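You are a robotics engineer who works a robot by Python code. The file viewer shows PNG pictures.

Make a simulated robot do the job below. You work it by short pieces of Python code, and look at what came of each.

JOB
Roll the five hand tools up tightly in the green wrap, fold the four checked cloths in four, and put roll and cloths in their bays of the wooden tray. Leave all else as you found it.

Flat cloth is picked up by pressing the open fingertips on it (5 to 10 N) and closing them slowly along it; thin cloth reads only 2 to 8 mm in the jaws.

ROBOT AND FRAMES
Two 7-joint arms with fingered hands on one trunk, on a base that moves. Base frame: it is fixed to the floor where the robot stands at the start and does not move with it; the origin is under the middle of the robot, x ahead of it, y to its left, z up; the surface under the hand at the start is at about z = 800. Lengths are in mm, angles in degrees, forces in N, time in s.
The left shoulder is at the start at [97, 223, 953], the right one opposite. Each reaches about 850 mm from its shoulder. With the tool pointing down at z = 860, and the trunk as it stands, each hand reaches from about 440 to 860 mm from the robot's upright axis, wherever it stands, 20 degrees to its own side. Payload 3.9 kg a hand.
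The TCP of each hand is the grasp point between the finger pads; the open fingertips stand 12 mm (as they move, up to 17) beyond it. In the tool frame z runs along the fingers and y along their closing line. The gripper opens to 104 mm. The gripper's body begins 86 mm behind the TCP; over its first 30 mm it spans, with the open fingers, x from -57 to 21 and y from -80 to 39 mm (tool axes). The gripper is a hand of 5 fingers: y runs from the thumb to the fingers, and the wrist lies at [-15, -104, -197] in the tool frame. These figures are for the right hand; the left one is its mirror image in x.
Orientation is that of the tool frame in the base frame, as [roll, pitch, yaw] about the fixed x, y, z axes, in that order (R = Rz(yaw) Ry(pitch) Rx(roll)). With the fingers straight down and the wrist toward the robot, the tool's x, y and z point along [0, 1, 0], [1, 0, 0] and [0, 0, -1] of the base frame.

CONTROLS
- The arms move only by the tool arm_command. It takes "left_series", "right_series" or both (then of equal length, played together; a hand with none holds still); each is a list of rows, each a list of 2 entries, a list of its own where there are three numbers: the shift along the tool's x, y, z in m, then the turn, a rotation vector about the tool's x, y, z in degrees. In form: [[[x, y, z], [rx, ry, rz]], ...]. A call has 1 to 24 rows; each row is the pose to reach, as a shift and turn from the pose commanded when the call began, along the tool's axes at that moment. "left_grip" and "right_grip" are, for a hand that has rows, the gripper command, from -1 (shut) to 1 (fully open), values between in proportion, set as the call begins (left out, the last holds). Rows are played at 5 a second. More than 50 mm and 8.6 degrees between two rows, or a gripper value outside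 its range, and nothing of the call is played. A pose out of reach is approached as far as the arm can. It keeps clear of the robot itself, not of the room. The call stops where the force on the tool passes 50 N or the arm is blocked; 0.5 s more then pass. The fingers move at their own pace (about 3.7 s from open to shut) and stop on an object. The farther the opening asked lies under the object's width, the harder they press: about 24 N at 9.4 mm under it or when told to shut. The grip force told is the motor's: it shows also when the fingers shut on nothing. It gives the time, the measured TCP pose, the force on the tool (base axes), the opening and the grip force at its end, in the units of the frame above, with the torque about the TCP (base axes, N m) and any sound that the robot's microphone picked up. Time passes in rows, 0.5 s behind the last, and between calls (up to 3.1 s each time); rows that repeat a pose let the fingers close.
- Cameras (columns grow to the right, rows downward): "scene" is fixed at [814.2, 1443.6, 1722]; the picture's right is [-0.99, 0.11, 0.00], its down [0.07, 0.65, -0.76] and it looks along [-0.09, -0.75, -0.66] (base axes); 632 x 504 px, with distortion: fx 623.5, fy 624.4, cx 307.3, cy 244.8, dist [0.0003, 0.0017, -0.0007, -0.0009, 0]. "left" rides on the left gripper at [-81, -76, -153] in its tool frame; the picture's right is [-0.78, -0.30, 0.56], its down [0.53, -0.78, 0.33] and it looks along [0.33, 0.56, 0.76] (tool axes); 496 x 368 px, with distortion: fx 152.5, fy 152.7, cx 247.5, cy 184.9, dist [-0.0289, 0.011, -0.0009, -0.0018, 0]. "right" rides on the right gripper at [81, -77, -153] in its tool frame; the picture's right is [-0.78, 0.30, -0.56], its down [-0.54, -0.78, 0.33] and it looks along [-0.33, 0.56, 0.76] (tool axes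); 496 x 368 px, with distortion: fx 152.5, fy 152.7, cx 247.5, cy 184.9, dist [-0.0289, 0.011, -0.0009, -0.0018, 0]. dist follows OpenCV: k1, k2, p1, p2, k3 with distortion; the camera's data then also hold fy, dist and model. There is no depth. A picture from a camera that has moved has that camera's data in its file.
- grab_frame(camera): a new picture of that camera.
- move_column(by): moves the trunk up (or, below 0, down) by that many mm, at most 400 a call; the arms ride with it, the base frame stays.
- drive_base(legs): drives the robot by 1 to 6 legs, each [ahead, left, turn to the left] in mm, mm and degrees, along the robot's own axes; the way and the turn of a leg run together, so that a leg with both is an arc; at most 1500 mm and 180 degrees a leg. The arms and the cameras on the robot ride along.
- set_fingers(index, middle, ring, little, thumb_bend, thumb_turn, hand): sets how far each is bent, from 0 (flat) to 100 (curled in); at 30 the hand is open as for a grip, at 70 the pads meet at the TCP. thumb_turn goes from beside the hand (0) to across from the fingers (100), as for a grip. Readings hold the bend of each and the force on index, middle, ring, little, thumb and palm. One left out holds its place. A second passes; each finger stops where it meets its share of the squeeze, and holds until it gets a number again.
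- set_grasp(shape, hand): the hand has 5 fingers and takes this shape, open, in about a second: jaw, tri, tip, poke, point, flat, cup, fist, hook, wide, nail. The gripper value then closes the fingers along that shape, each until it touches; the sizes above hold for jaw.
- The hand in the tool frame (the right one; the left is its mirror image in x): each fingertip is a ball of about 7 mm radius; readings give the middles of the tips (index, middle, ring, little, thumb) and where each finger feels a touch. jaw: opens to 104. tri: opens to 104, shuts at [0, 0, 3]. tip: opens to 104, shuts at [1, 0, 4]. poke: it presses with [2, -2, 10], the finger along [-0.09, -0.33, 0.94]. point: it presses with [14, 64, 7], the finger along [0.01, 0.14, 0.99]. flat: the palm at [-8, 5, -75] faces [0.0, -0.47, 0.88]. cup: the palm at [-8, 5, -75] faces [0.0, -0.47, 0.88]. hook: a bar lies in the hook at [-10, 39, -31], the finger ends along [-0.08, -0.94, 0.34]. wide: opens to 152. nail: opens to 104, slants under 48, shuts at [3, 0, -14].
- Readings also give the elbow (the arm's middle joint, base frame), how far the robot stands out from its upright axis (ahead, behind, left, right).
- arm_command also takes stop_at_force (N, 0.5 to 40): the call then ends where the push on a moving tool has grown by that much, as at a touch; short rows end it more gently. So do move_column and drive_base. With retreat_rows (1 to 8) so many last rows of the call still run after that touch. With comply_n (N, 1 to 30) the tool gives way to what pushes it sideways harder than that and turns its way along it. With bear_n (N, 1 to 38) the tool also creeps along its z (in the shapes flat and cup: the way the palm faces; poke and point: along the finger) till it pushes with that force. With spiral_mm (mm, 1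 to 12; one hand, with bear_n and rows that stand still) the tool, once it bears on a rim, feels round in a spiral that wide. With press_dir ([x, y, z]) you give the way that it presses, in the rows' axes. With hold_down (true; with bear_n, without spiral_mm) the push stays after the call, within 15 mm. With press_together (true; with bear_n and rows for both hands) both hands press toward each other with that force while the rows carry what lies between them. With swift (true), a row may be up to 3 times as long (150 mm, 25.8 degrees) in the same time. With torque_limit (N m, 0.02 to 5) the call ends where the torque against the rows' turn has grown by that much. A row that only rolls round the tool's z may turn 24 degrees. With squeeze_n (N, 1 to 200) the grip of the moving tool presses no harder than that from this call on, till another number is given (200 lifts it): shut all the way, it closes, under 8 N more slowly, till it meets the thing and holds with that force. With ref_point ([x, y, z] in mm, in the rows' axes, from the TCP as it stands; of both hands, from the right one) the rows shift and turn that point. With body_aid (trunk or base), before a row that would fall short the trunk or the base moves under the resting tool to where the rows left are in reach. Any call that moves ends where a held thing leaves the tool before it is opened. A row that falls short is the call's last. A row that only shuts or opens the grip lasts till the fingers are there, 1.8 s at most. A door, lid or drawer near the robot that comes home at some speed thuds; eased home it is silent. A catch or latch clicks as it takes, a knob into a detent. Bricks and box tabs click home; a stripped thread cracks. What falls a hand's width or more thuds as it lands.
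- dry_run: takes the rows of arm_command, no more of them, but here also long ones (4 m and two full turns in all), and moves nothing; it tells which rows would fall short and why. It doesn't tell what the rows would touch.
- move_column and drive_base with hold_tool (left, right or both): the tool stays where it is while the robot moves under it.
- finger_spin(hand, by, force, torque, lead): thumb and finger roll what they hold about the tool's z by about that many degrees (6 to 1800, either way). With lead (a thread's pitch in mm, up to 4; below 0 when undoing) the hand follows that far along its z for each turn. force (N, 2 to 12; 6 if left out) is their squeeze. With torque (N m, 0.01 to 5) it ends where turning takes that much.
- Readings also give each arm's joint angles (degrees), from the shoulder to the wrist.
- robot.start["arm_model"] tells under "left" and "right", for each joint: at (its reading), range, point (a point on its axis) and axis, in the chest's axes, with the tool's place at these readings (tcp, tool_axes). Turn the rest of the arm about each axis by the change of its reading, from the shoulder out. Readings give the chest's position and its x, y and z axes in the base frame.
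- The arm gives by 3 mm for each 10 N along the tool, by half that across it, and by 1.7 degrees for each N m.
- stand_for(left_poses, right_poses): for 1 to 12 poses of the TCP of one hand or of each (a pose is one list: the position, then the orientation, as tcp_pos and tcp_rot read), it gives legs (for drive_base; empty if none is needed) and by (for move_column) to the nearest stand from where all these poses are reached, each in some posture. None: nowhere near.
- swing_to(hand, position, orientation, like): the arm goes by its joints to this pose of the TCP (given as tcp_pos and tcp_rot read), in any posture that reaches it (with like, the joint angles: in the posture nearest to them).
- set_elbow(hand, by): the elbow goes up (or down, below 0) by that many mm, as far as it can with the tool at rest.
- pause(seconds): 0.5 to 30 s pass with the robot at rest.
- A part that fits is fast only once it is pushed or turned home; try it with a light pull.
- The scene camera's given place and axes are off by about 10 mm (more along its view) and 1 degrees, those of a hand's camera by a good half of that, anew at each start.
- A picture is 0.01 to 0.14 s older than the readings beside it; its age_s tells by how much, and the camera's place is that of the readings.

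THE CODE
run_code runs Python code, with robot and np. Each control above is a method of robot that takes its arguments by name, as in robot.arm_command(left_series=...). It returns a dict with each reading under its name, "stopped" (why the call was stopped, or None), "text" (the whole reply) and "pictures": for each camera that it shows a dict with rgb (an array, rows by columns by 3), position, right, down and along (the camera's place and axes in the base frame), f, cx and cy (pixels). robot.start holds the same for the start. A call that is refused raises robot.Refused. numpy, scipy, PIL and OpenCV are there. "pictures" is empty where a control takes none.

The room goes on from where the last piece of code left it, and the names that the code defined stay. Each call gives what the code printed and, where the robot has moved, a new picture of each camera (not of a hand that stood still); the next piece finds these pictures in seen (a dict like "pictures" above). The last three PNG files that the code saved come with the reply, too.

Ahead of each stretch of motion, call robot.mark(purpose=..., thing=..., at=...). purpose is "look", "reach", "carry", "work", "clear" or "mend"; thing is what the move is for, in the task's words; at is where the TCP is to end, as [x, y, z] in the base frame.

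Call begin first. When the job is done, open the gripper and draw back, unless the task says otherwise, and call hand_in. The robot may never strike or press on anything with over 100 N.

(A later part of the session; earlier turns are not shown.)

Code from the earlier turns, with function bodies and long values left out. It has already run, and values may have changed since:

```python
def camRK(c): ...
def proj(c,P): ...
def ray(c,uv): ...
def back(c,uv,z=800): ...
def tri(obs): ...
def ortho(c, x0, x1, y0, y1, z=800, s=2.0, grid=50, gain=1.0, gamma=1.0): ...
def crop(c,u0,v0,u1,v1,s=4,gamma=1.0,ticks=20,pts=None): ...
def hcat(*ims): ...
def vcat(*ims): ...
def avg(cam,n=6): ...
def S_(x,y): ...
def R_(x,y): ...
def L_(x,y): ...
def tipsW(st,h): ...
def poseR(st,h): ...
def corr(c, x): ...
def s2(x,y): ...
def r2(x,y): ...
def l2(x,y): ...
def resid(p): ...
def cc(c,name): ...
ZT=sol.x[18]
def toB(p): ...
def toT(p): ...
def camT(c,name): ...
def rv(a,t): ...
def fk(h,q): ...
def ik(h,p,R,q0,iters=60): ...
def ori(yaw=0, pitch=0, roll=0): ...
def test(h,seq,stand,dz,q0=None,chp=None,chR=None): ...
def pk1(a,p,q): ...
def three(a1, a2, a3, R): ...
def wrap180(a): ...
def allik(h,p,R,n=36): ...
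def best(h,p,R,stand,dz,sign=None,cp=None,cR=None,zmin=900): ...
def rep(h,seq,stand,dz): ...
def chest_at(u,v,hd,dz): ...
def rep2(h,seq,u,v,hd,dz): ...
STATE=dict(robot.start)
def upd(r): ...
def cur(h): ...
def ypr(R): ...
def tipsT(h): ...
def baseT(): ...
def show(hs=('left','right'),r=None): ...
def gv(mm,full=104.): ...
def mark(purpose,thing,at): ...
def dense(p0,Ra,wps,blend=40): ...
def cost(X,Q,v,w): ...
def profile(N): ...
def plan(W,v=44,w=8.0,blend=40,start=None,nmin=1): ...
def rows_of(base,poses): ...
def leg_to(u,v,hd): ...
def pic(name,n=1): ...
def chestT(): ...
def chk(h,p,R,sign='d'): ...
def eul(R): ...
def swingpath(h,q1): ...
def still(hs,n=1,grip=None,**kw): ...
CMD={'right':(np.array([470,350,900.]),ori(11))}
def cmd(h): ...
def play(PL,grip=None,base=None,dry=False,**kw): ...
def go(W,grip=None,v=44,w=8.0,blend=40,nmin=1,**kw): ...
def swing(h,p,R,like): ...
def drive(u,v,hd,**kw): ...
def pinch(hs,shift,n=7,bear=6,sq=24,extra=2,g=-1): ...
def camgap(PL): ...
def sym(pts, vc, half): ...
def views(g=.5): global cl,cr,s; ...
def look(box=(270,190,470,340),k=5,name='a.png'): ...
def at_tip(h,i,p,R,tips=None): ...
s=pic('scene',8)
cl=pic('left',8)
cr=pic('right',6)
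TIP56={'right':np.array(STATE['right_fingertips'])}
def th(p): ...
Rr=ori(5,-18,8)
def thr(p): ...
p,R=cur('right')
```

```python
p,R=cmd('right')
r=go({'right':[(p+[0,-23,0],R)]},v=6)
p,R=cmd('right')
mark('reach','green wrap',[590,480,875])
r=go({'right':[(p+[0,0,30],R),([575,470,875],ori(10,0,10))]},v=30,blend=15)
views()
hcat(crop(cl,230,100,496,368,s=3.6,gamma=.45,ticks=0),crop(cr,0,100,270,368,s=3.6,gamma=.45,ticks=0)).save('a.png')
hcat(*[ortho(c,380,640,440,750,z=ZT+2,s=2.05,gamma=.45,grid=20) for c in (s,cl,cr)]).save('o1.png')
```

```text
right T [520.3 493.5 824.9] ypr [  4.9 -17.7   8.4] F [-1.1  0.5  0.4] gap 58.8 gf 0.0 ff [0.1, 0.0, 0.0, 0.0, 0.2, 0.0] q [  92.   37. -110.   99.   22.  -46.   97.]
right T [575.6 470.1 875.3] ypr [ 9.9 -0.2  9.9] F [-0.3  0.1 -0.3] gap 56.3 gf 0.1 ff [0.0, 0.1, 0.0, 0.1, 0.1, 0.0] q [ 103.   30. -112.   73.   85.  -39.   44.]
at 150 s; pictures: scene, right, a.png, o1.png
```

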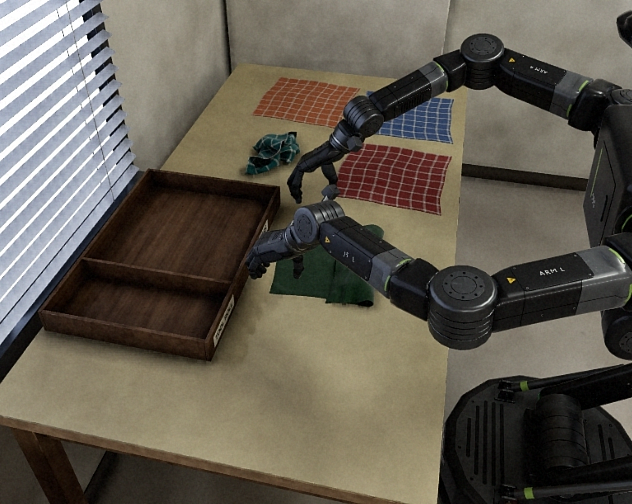

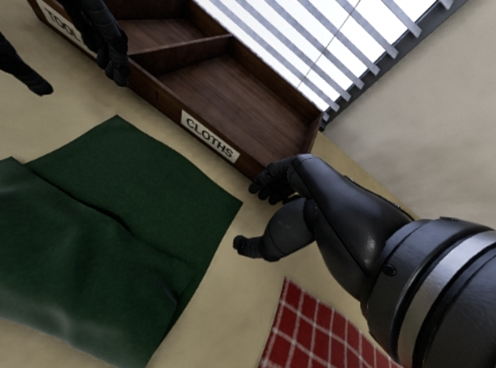

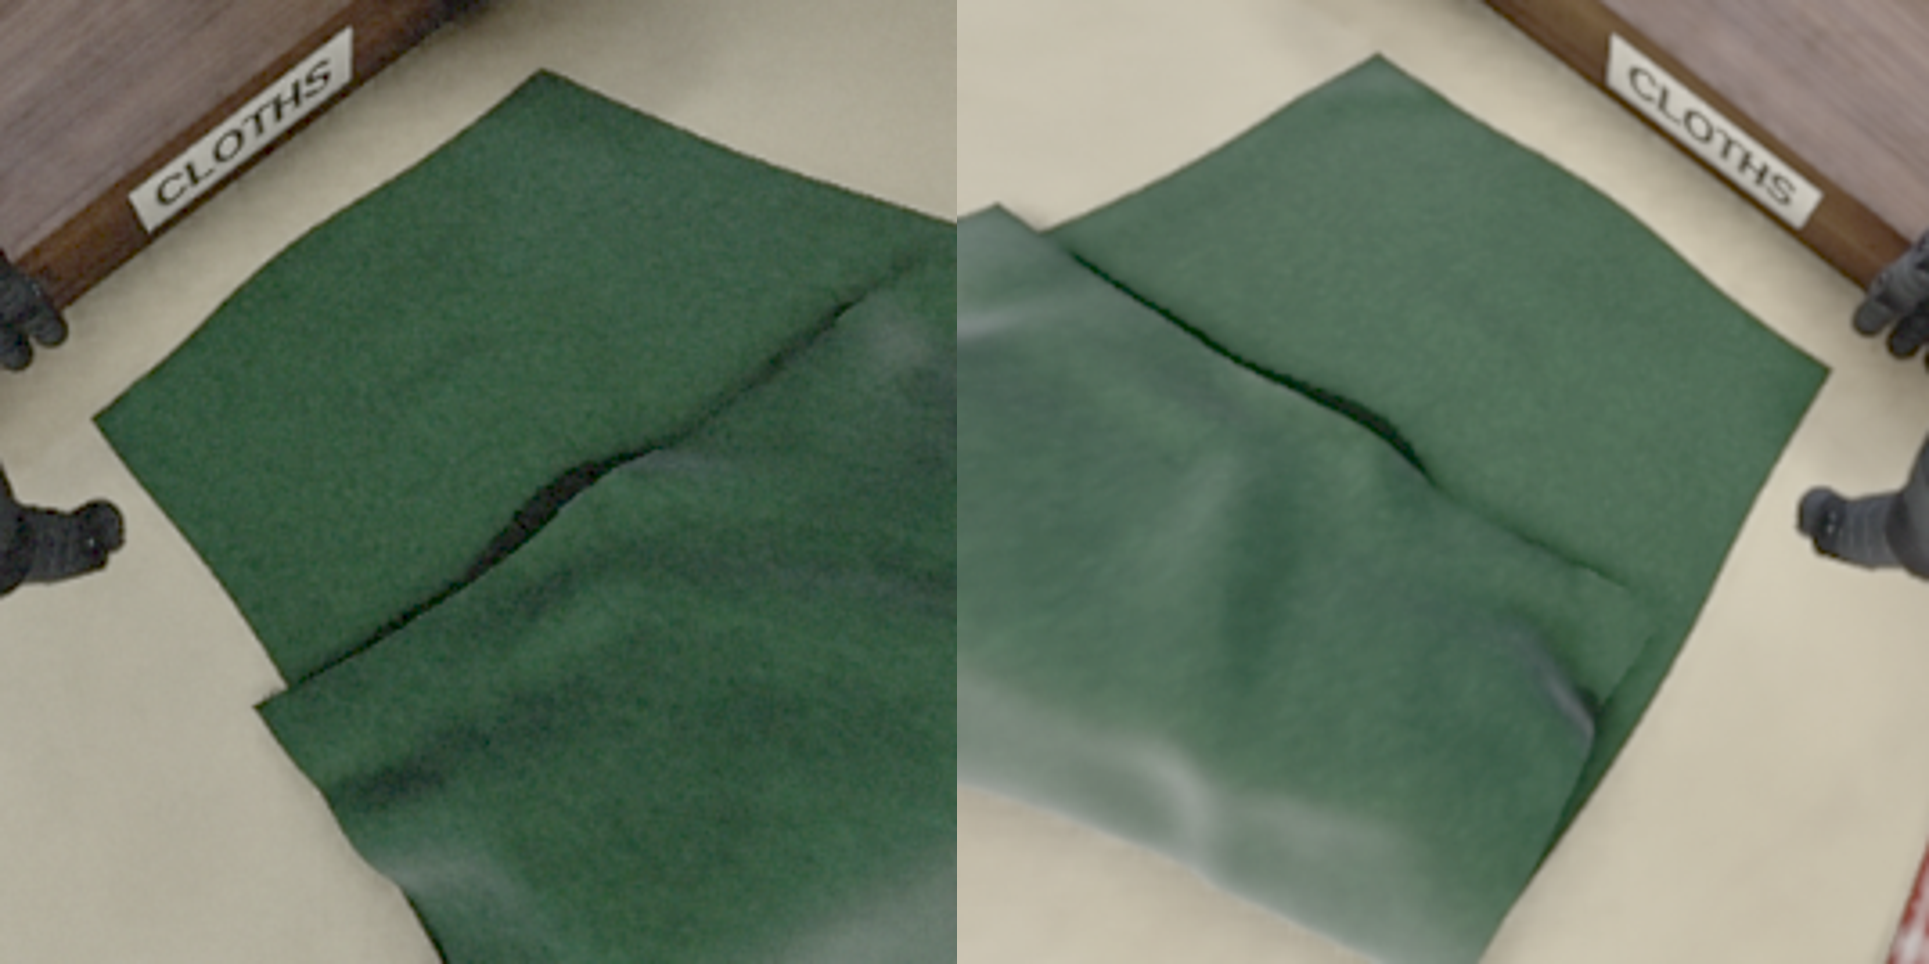

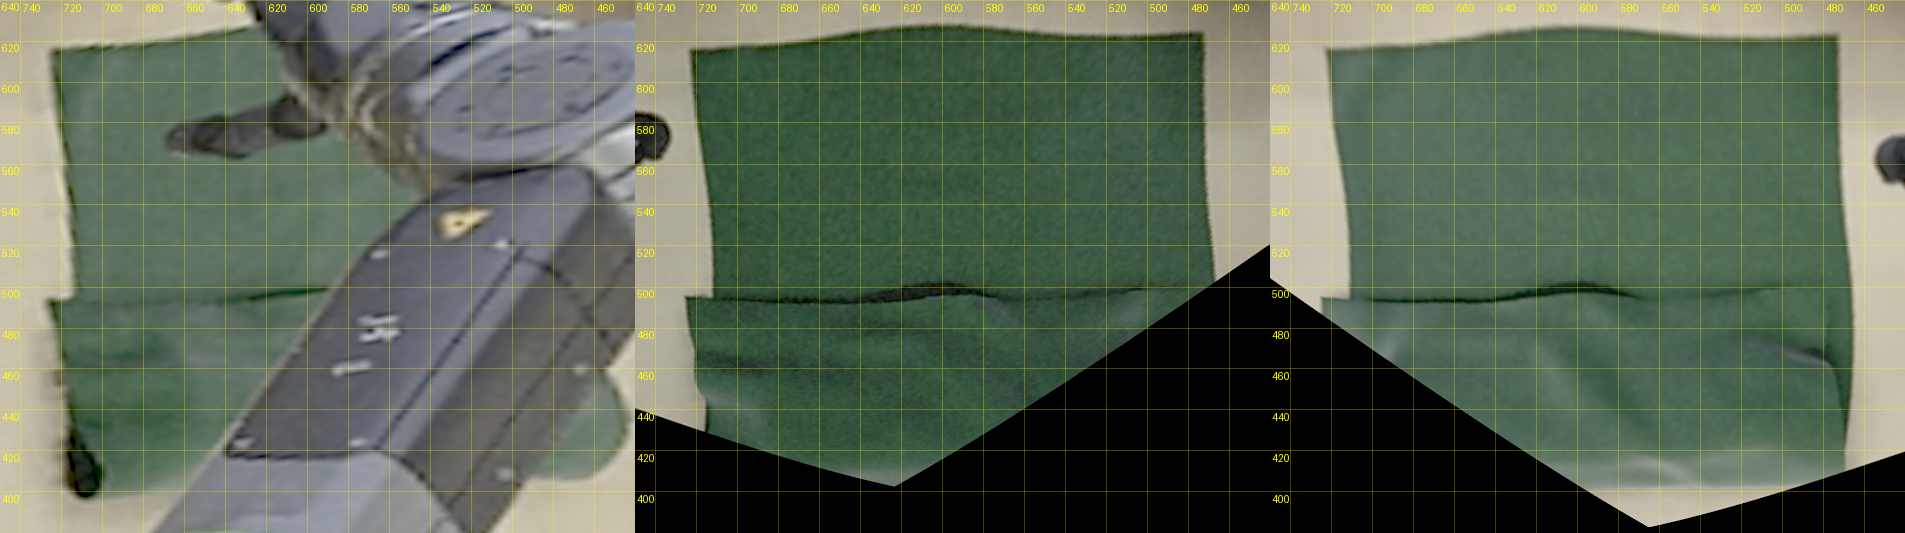

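```python
mark('reach','green wrap',[597,697,813])
W={'left':[([596,697,850],ori(-9)),([596,697,818],None)],'right':[([601,497,850],ori(9)),([601,497,818],None)]}
r=go(W,grip={'left':gv(21),'right':gv(21)},v=14,w=4,blend=15)
r=still(['left','right'],5,bear_n=6); CMD.clear()
print(tipsT('left'),tipsT('right'))
mark('work','green wrap',[586,698,813])
r=pinch(['left','right'],-10,n=5)
look()
```

```text
left T [595.3 695.9 813.8] ypr [-9.3  0.1 -0.5] F [ 0.1 -0.1  0.2] gap 19.2 gf 0.0 ff [0.0, 0.0, 0.0, 0.1, 0.1, 0.1] q [ 86.  20. -93.  62.  60. -51.  44.]
right T [602.  496.5 818.2] ypr [ 9.1 -0.1  0.1] F [ 0.  -0.1  0.1] gap 21.3 gf 0.0 ff [0.1, 0.0, 0.0, 0.1, 0.0, 0.0] q [  98.   17. -117.   61.   77.  -39.   49.]
left T [595.8 696.  812.6] ypr [-9.3 -0.2 -0.6] F [ 0.2 -0.2  5.3] gap 23.1 gf 0.0 ff [0.0, 0.0, 0.1, 0.0, 0.0, 0.0] q [ 86.  20. -92.  62.  60. -51.  44.]
right T [601.7 496.4 812.6] ypr [ 9.1 -0.2  0.2] F [-1.5 -0.5  6.9] gap 22.0 gf 0.0 ff [0.0, 0.0, 0.0, 0.0, 0.0, 0.0] q [  98.   17. -117.   60.   77.  -39.   48.]
[[610.8 687.1 809.2]
 [614.2 704.2 808.1]
 [618.8 720.6 812.6]
 [622.6 736.2 824. ]
 [576.6 698.9 810.4]] [[618.8 505.3 808.9]
 [620.8 488.7 808. ]
 [623.6 471.6 812.5]
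 [628.5 457.  824.2]
 [583.3 493.6 809.7]]
left T [585.5 696.9 813.5] ypr [-9.3 -0.1 -0.6] F [-1.2 -0.6  7.7] gap 0.0 gf 17.6 ff [0.1, 0.0, 0.0, 0.1, 0.0, 0.0] q [ 86.  22. -92.  65.  59. -52.  46.]
right T [592.2 495.3 812.6] ypr [ 9.1 -0.4  0.2] F [ 0.2 -0.3  5.7] gap 0.0 gf 24.0 ff [0.0, 0.1, 0.0, 0.0, 0.0, 0.0] q [  98.   18. -118.   64.   74.  -39.   52.]
[[-7.8, 3.6, 4.2], [9.9, 1.4, 3.9], [28.8, 0.2, 0.1], [43.0, 1.6, -11.9], [0.3, -5.6, 5.1]]
[[5.8, 3.6, 5.8], [-10.5, -0.6, 3.5], [-28.2, 0.8, 0.0], [-42.6, 1.7, -11.5], [-1.5, 2.2, 2.2]]
at 156 s; pictures: scene, right, left, a.png
```

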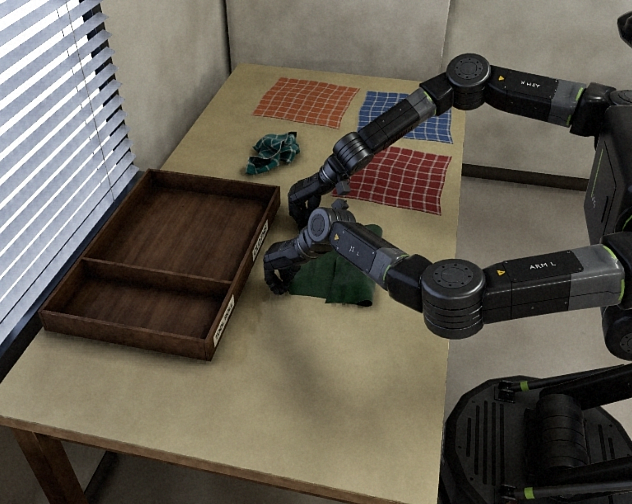

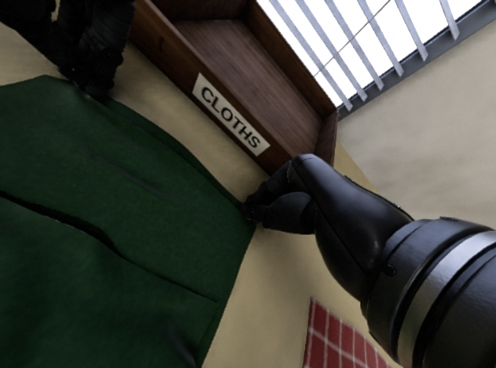

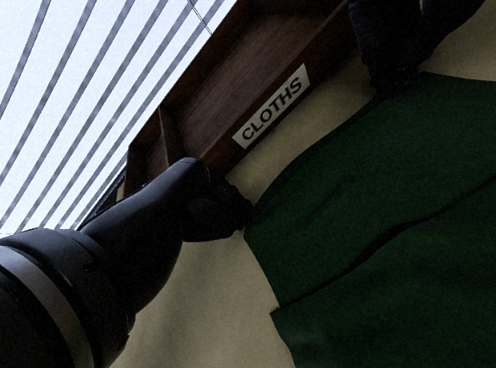

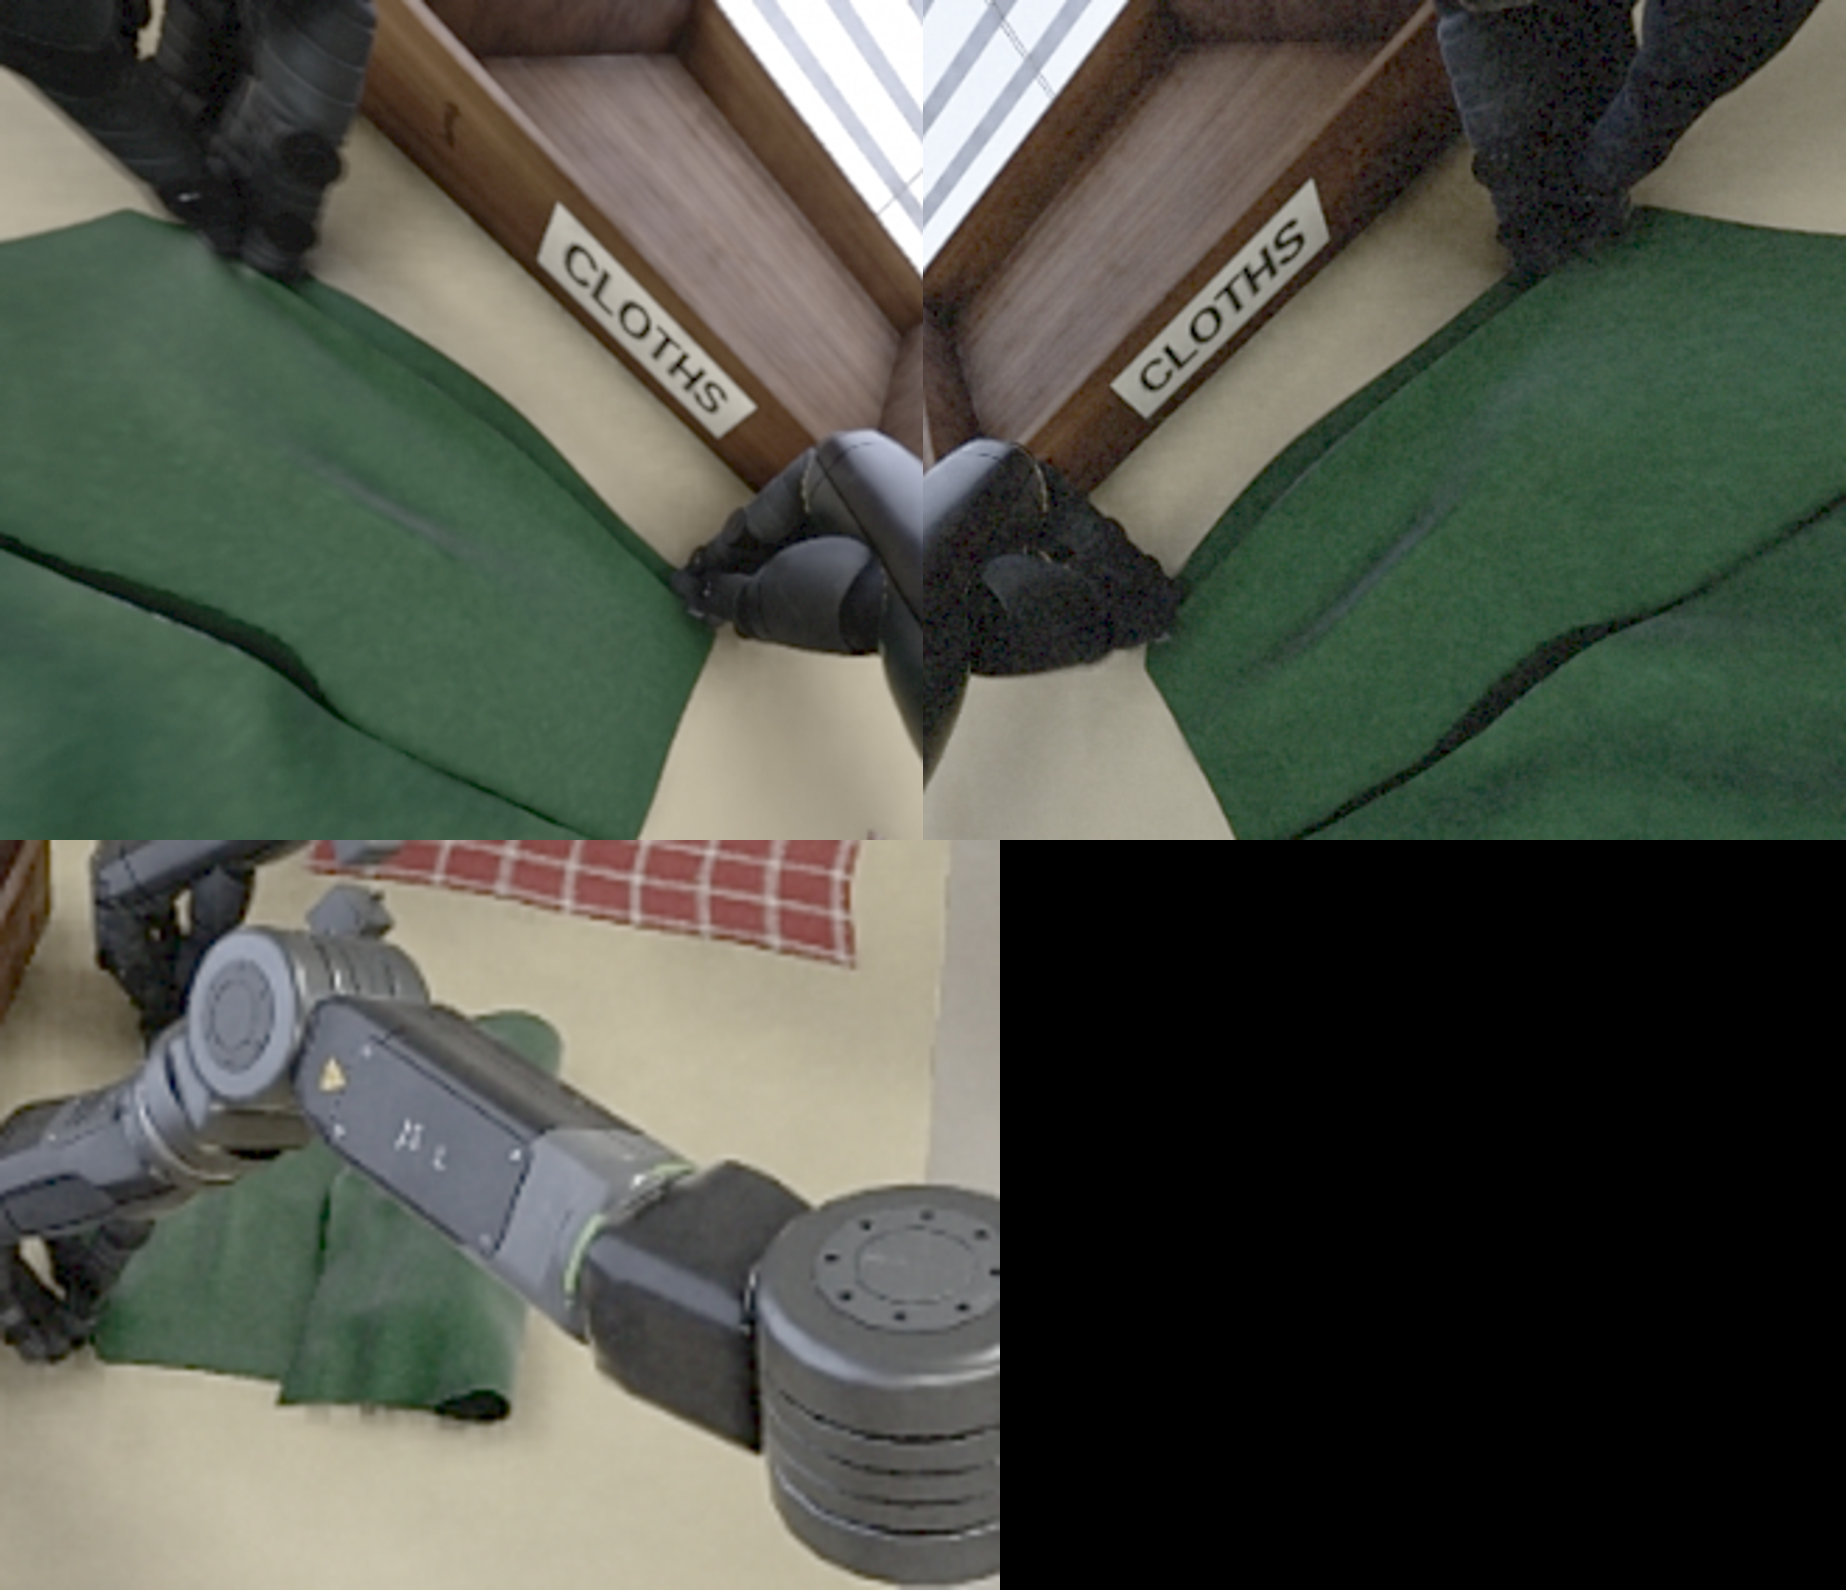

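```python
mark('work','green wrap',[565,697,865])
r=go({'left':[([583,697,835],ori(-9)),([565,697,868],ori(-9,-3))],'right':[([588,495,835],ori(9)),([568,495,868],ori(9,-3))]},v=14,blend=15)
print(STATE['left_fingertips'],STATE['right_fingertips'])
look()
```

```text
left T [565.  697.9 863.3] ypr [-8.9 -2.5  0.5] F [ 0.3  0.2 -0.1] gap 0.0 gf 3.5 ff [0.0, 0.0, 0.0, 0.1, 0.0, 0.0] q [ 90.  27. -91.  78.  55. -58.  53.]
right T [567.6 494.8 864.8] ypr [ 8.8 -2.6 -0.2] F [ 0.1 -0.2 -0.5] gap 0.0 gf 2.6 ff [0.0, 0.1, 0.0, 0.1, 0.0, 0.1] q [ 106.   24. -118.   78.   69.  -43.   62.]
[[-6.7, 5.2, 4.3], [10.7, 1.5, 3.3], [28.5, 4.3, 0.0], [43.6, 5.3, -12.4], [1.1, -2.3, 1.8]] [[7.0, 2.7, 3.3], [-11.2, 1.1, 3.2], [-27.6, 4.0, -0.1], [-42.3, 5.8, -12.6], [-0.6, -4.4, 2.4]]
at 158 s; pictures: scene, right, left, a.png
```

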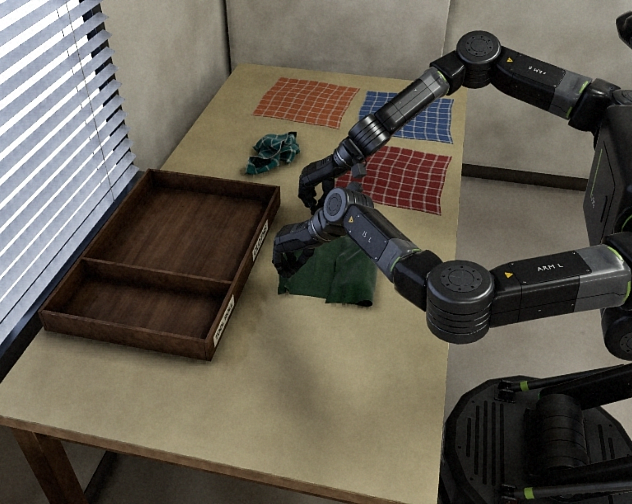

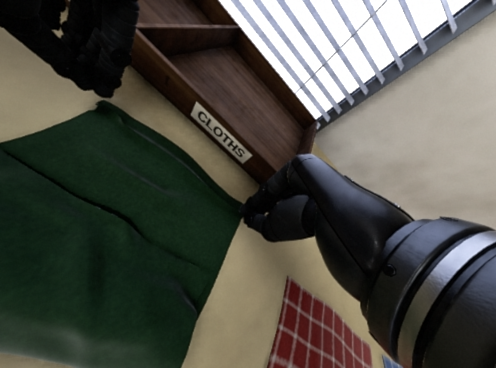

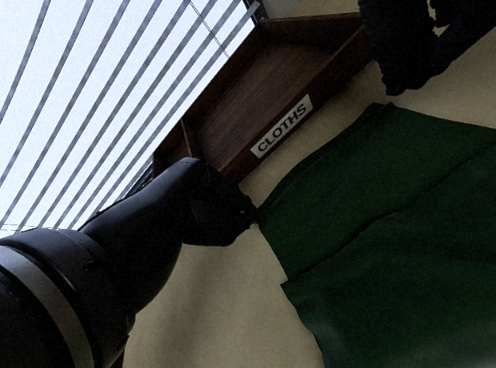

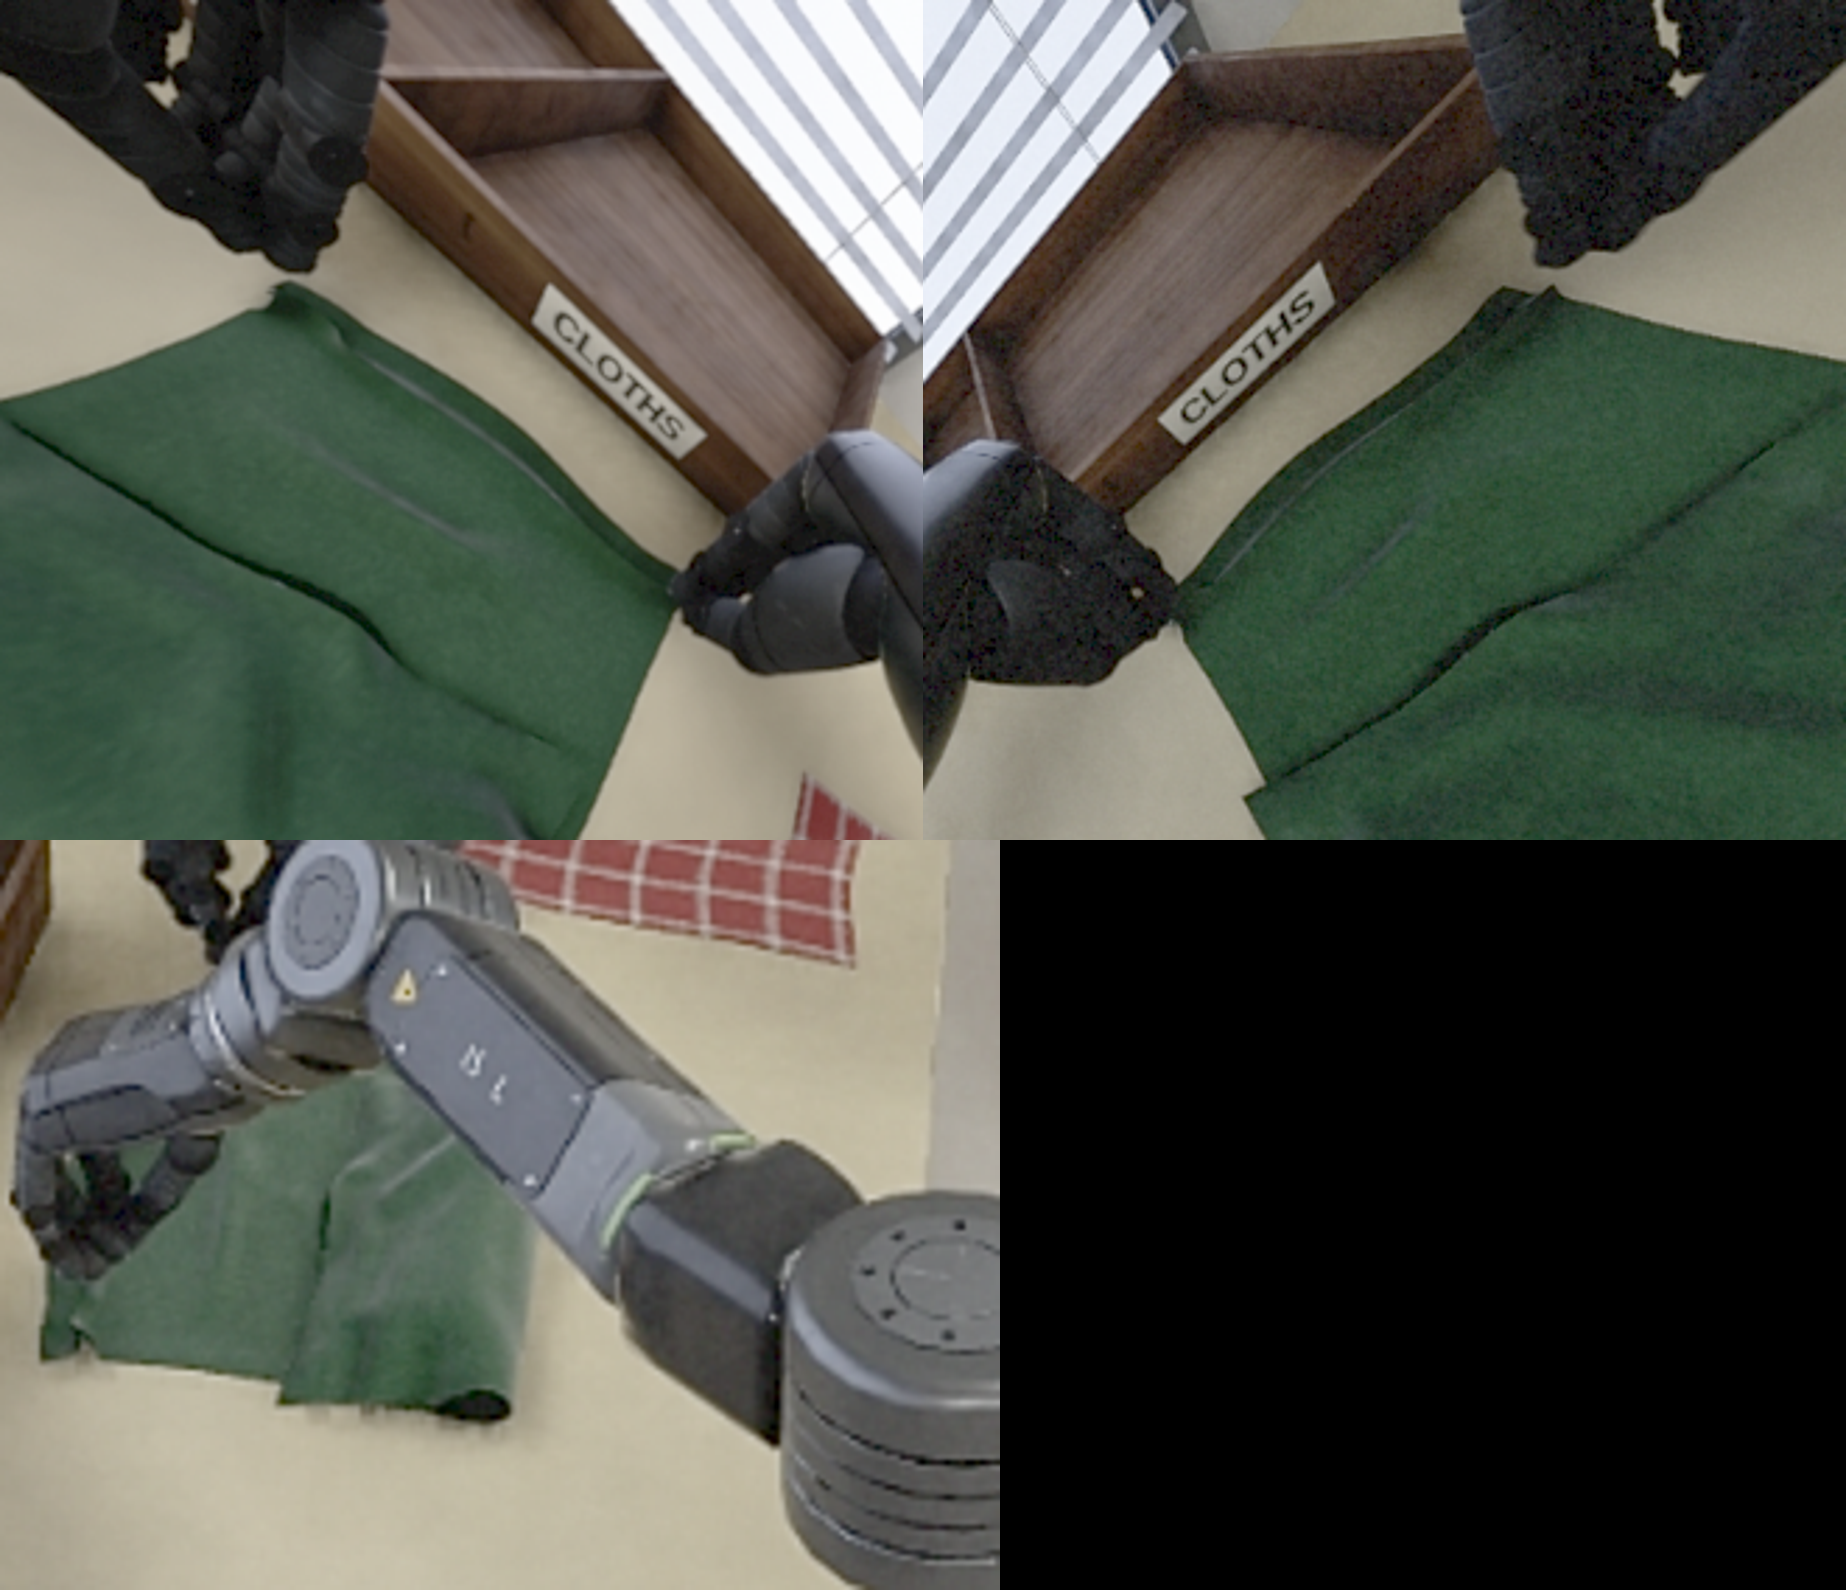

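```python
hcat(*[ortho(c,520,640,450,750,z=ZT+2,s=3,gamma=.45,grid=20) for c in (cl,cr)]).save('o1.png')
```

```text
at 158 s; pictures: o1.png
```

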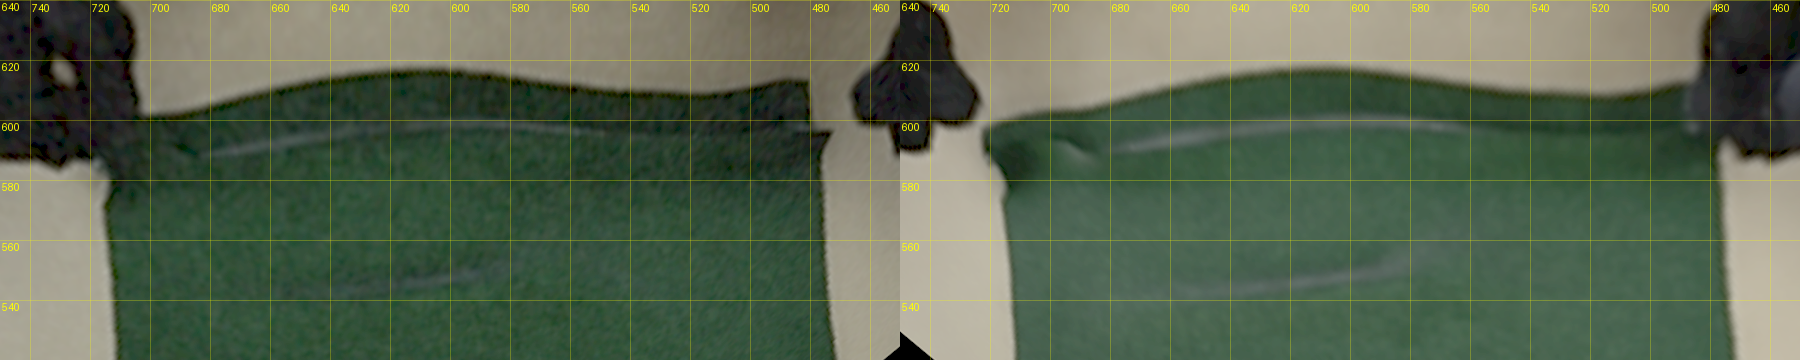

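```python
mark('mend','green wrap',[580,694,813])
W={'left':[([580,694,845],ori(-12)),([580,694,818],None)],'right':[([587,502,845],ori(12)),([587,502,818],None)]}
r=go(W,grip={'left':gv(27),'right':gv(27)},v=12,w=4,blend=15)
r=still(['left','right'],4,bear_n=6); CMD.clear()
r=pinch(['left','right'],-13,n=6)
mark('work','green wrap',[552,695,862])
r=go({'left':[([566,695,835],ori(-12)),([552,695,862],ori(-12,-3))],'right':[([572,500,835],ori(12)),([556,500,862],ori(12,-3))]},v=14,blend=15)
print(STATE['left_fingertips'],STATE['right_fingertips'])
look()
```

```text
left T [580.3 694.9 813.6] ypr [-12.1   0.3   0.3] F [0.  0.  0.4] gap 26.2 gf 0.0 ff [0.0, 0.0, 0.0, 0.0, 0.0, 0.0] q [ 86.  22. -92.  67.  59. -52.  44.]
right T [586.1 502.  814.7] ypr [11.9  0.2 -0.2] F [-0.3 -0.1  0. ] gap 25.9 gf 0.0 ff [0.1, 0.0, 0.0, 0.1, 0.0, 0.0] q [  99.   19. -117.   65.   75.  -39.   50.]
left T [580.1 694.5 812.8] ypr [-12.1  -0.2   0.2] F [0.5 0.1 6. ] gap 26.2 gf 0.0 ff [0.0, 0.0, 0.0, 0.0, 0.0, 0.0] q [ 86.  22. -92.  67.  59. -51.  44.]
right T [586.7 501.7 812.5] ypr [11.8  0.  -0.2] F [-0.9 -0.7  7. ] gap 26.9 gf 0.0 ff [0.0, 0.0, 0.1, 0.0, 0.0, 0.0] q [  98.   18. -117.   64.   75.  -39.   49.]
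left T [567.2 696.3 813.5] ypr [-12.2  -0.1   0.2] F [ 0.6 -0.9  5.7] gap 0.0 gf 23.9 ff [0.0, 0.0, 0.0, 0.0, 0.0, 0.1] q [ 86.  24. -92.  71.  57. -53.  46.]
right T [573.9 501.3 813.1] ypr [12.  -0.1 -0.1] F [0.3 1.7 5.5] gap 0.0 gf 23.8 ff [0.0, 0.1, 0.0, 0.0, 0.0, 0.0] q [  99.   20. -117.   69.   71.  -39.   53.]
[[-8.0, 5.0, 5.4], [12.4, 0.8, 5.0], [27.3, -0.2, 1.0], [42.8, 1.8, -12.4], [-0.8, -6.7, 5.3]]
[[6.2, 5.3, 5.7], [-10.4, 3.7, 3.9], [-28.6, -0.3, 0.5], [-43.1, 1.1, -11.7], [-0.1, -7.3, 3.8]]
left T [552.1 695.5 859.2] ypr [-11.7  -2.6   0.2] F [ 0.5 -2.4  0. ] gap 0.0 gf 24.1 ff [0.0, 0.0, 0.1, 0.1, 0.1, 0.0] q [ 89.  28. -90.  81.  54. -58.  51.]
right T [555.3 499.1 858.2] ypr [12.  -2.7  0. ] F [-0.3  1.9 -0.3] gap 0.0 gf 23.8 ff [0.0, 0.1, 0.0, 0.0, 0.0, 0.0] q [ 104.   26. -116.   81.   66.  -43.   60.]
[[-8.0, 5.0, 5.4], [12.4, 0.8, 5.0], [27.3, -0.2, 1.0], [42.8, 1.8, -12.4], [-1.0, -5.8, 5.3]] [[6.2, 5.3, 5.7], [-10.4, 3.7, 3.9], [-28.6, -0.3, 0.5], [-43.1, 1.1, -11.7], [0.5, -6.2, 4.1]]
at 165 s; pictures: scene, right, left, a.png
```

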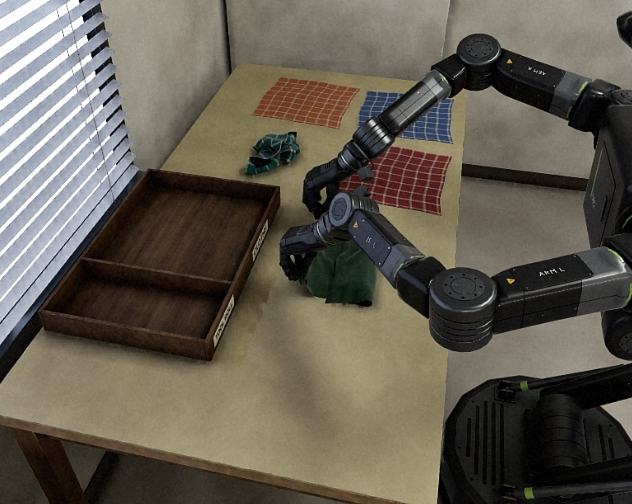

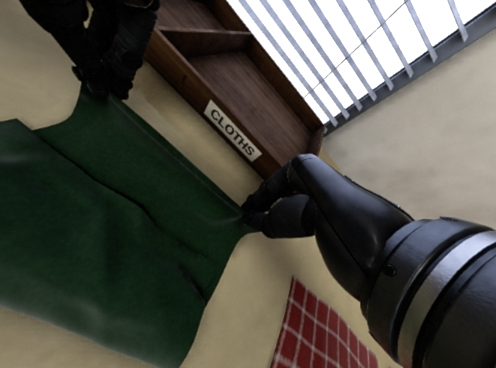

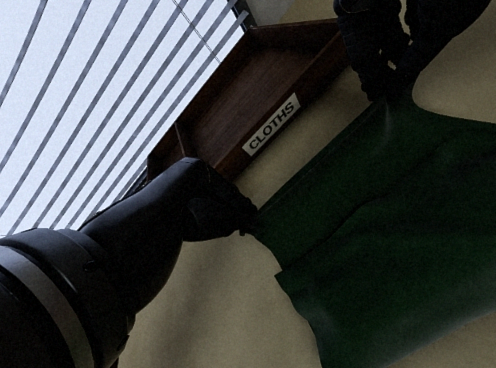

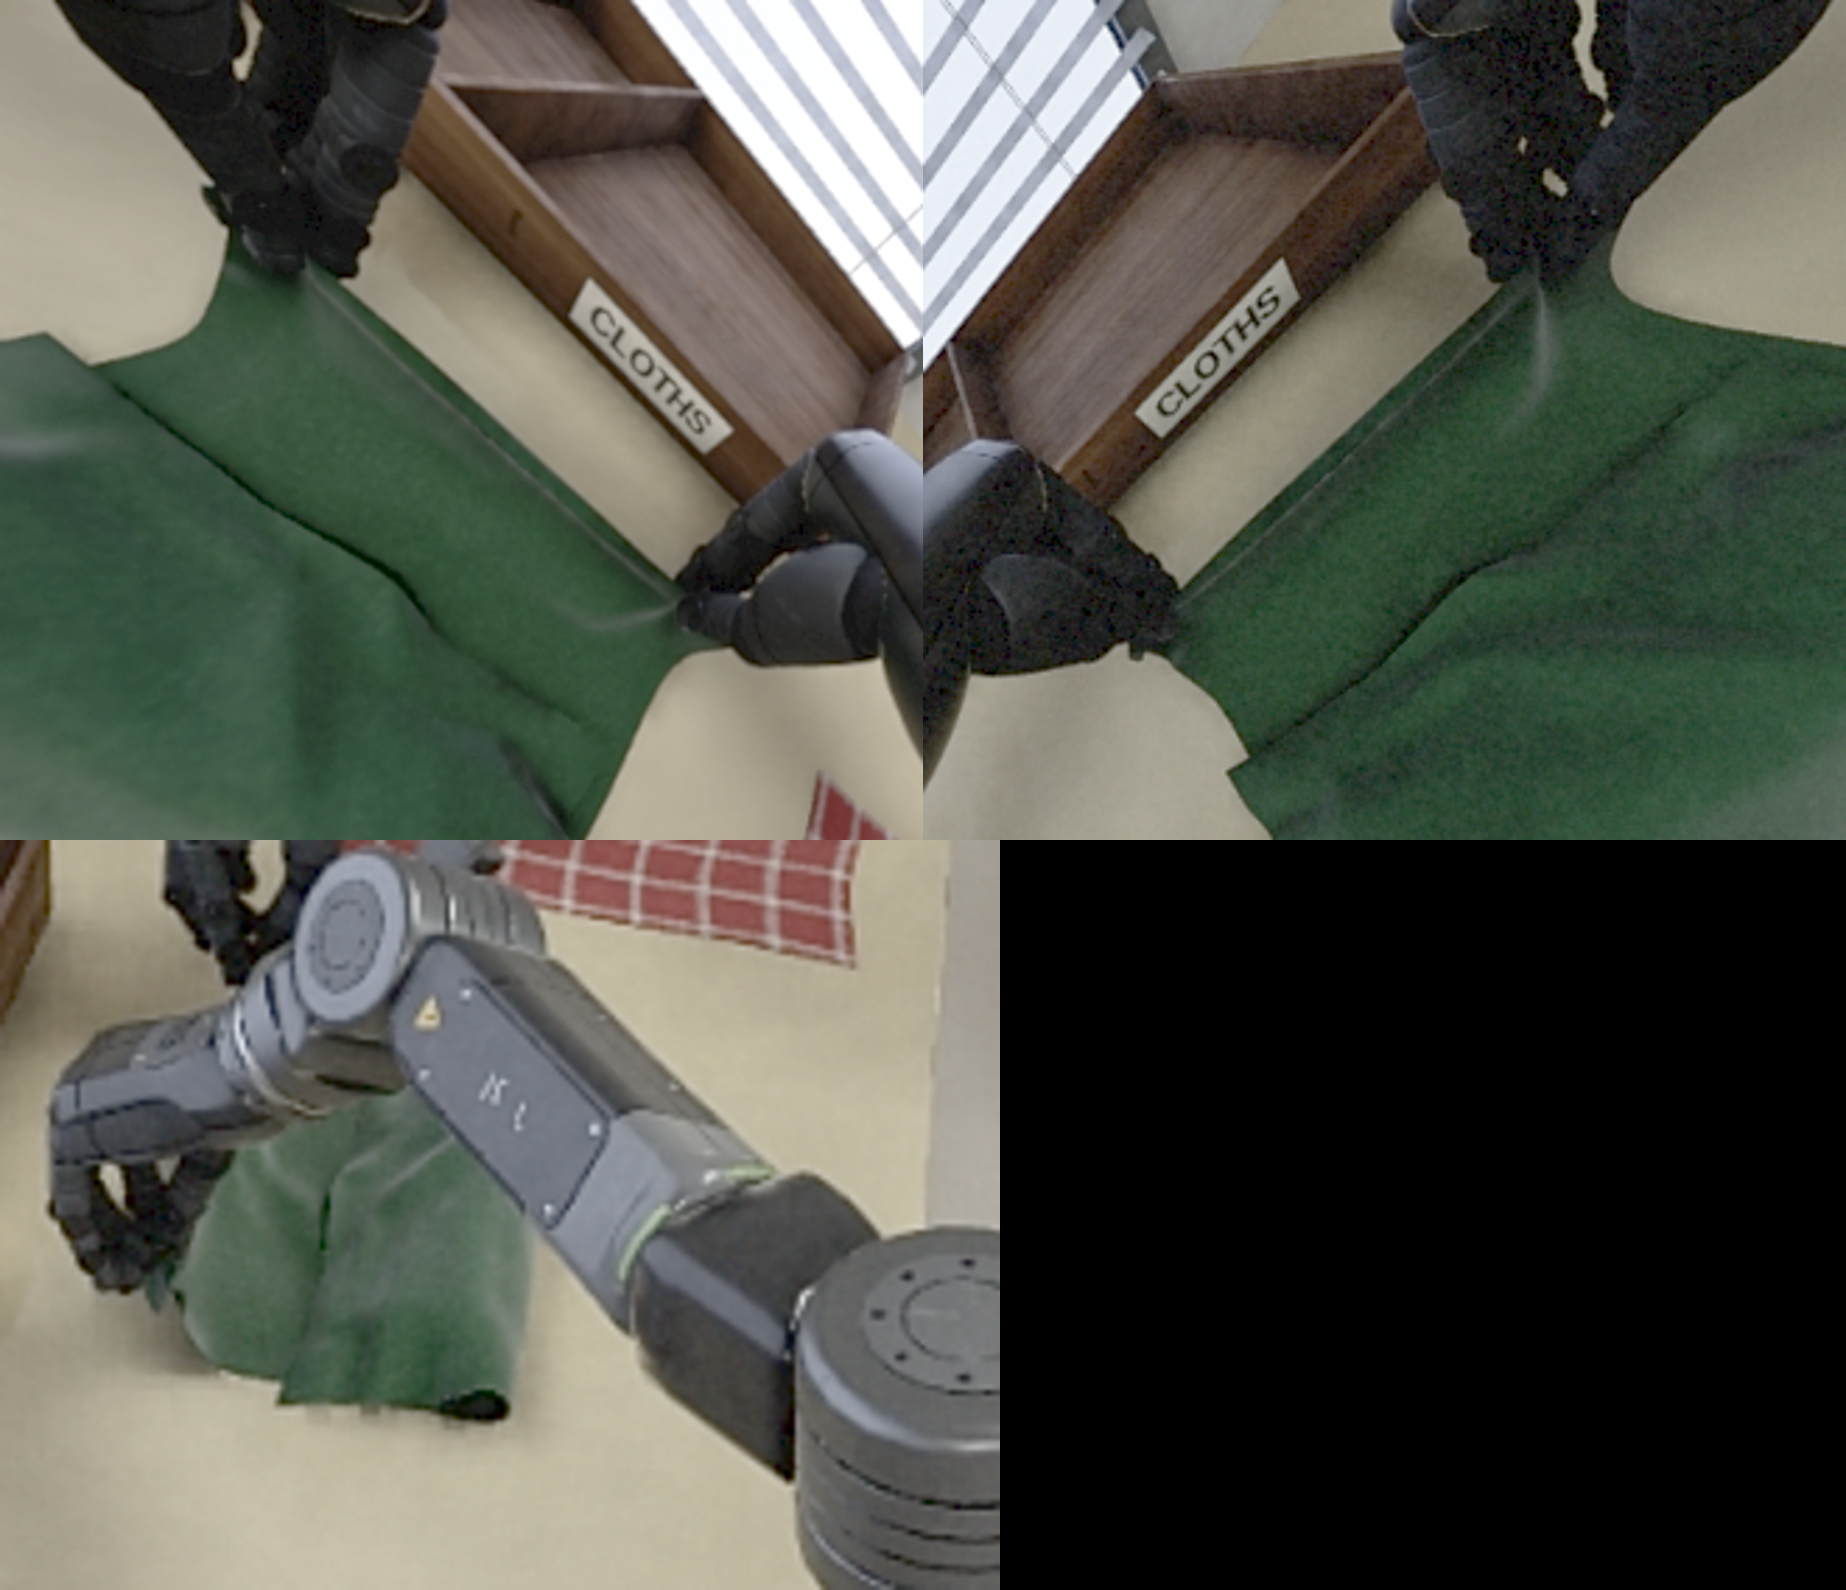

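```python
mark('work','green wrap',[466,694,915])
r=go({'left':[([518,694,892],ori(-12,-6)),([480,694,905],ori(-12,-10)),([466,694,914],ori(-12,-10))],'right':[([521,501,896],ori(12,-6)),([481,501,910],ori(12,-10)),([466,501,919],ori(12,-10))]},v=14,blend=15)
look(box=(290,190,410,320),k=6)
```

```text
left T [466.  694.4 910.6] ypr [-11.7  -9.7   0.4] F [ 0.4 -0.8  0.1] gap 0.0 gf 24.1 ff [0.0, 0.1, 0.1, 0.0, 0.1, 0.1] q [ 91.  39. -89. 110.  43. -68.  68.]
right T [465.7 499.7 916.1] ypr [11.8 -9.6  0. ] F [-0.2  0.7 -0.5] gap 0.0 gf 24.2 ff [0.0, 0.1, 0.1, 0.0, 0.0, 0.1] q [ 112.   37. -115.  110.   49.  -54.   81.]
at 167 s; pictures: scene, right, left, a.png
```

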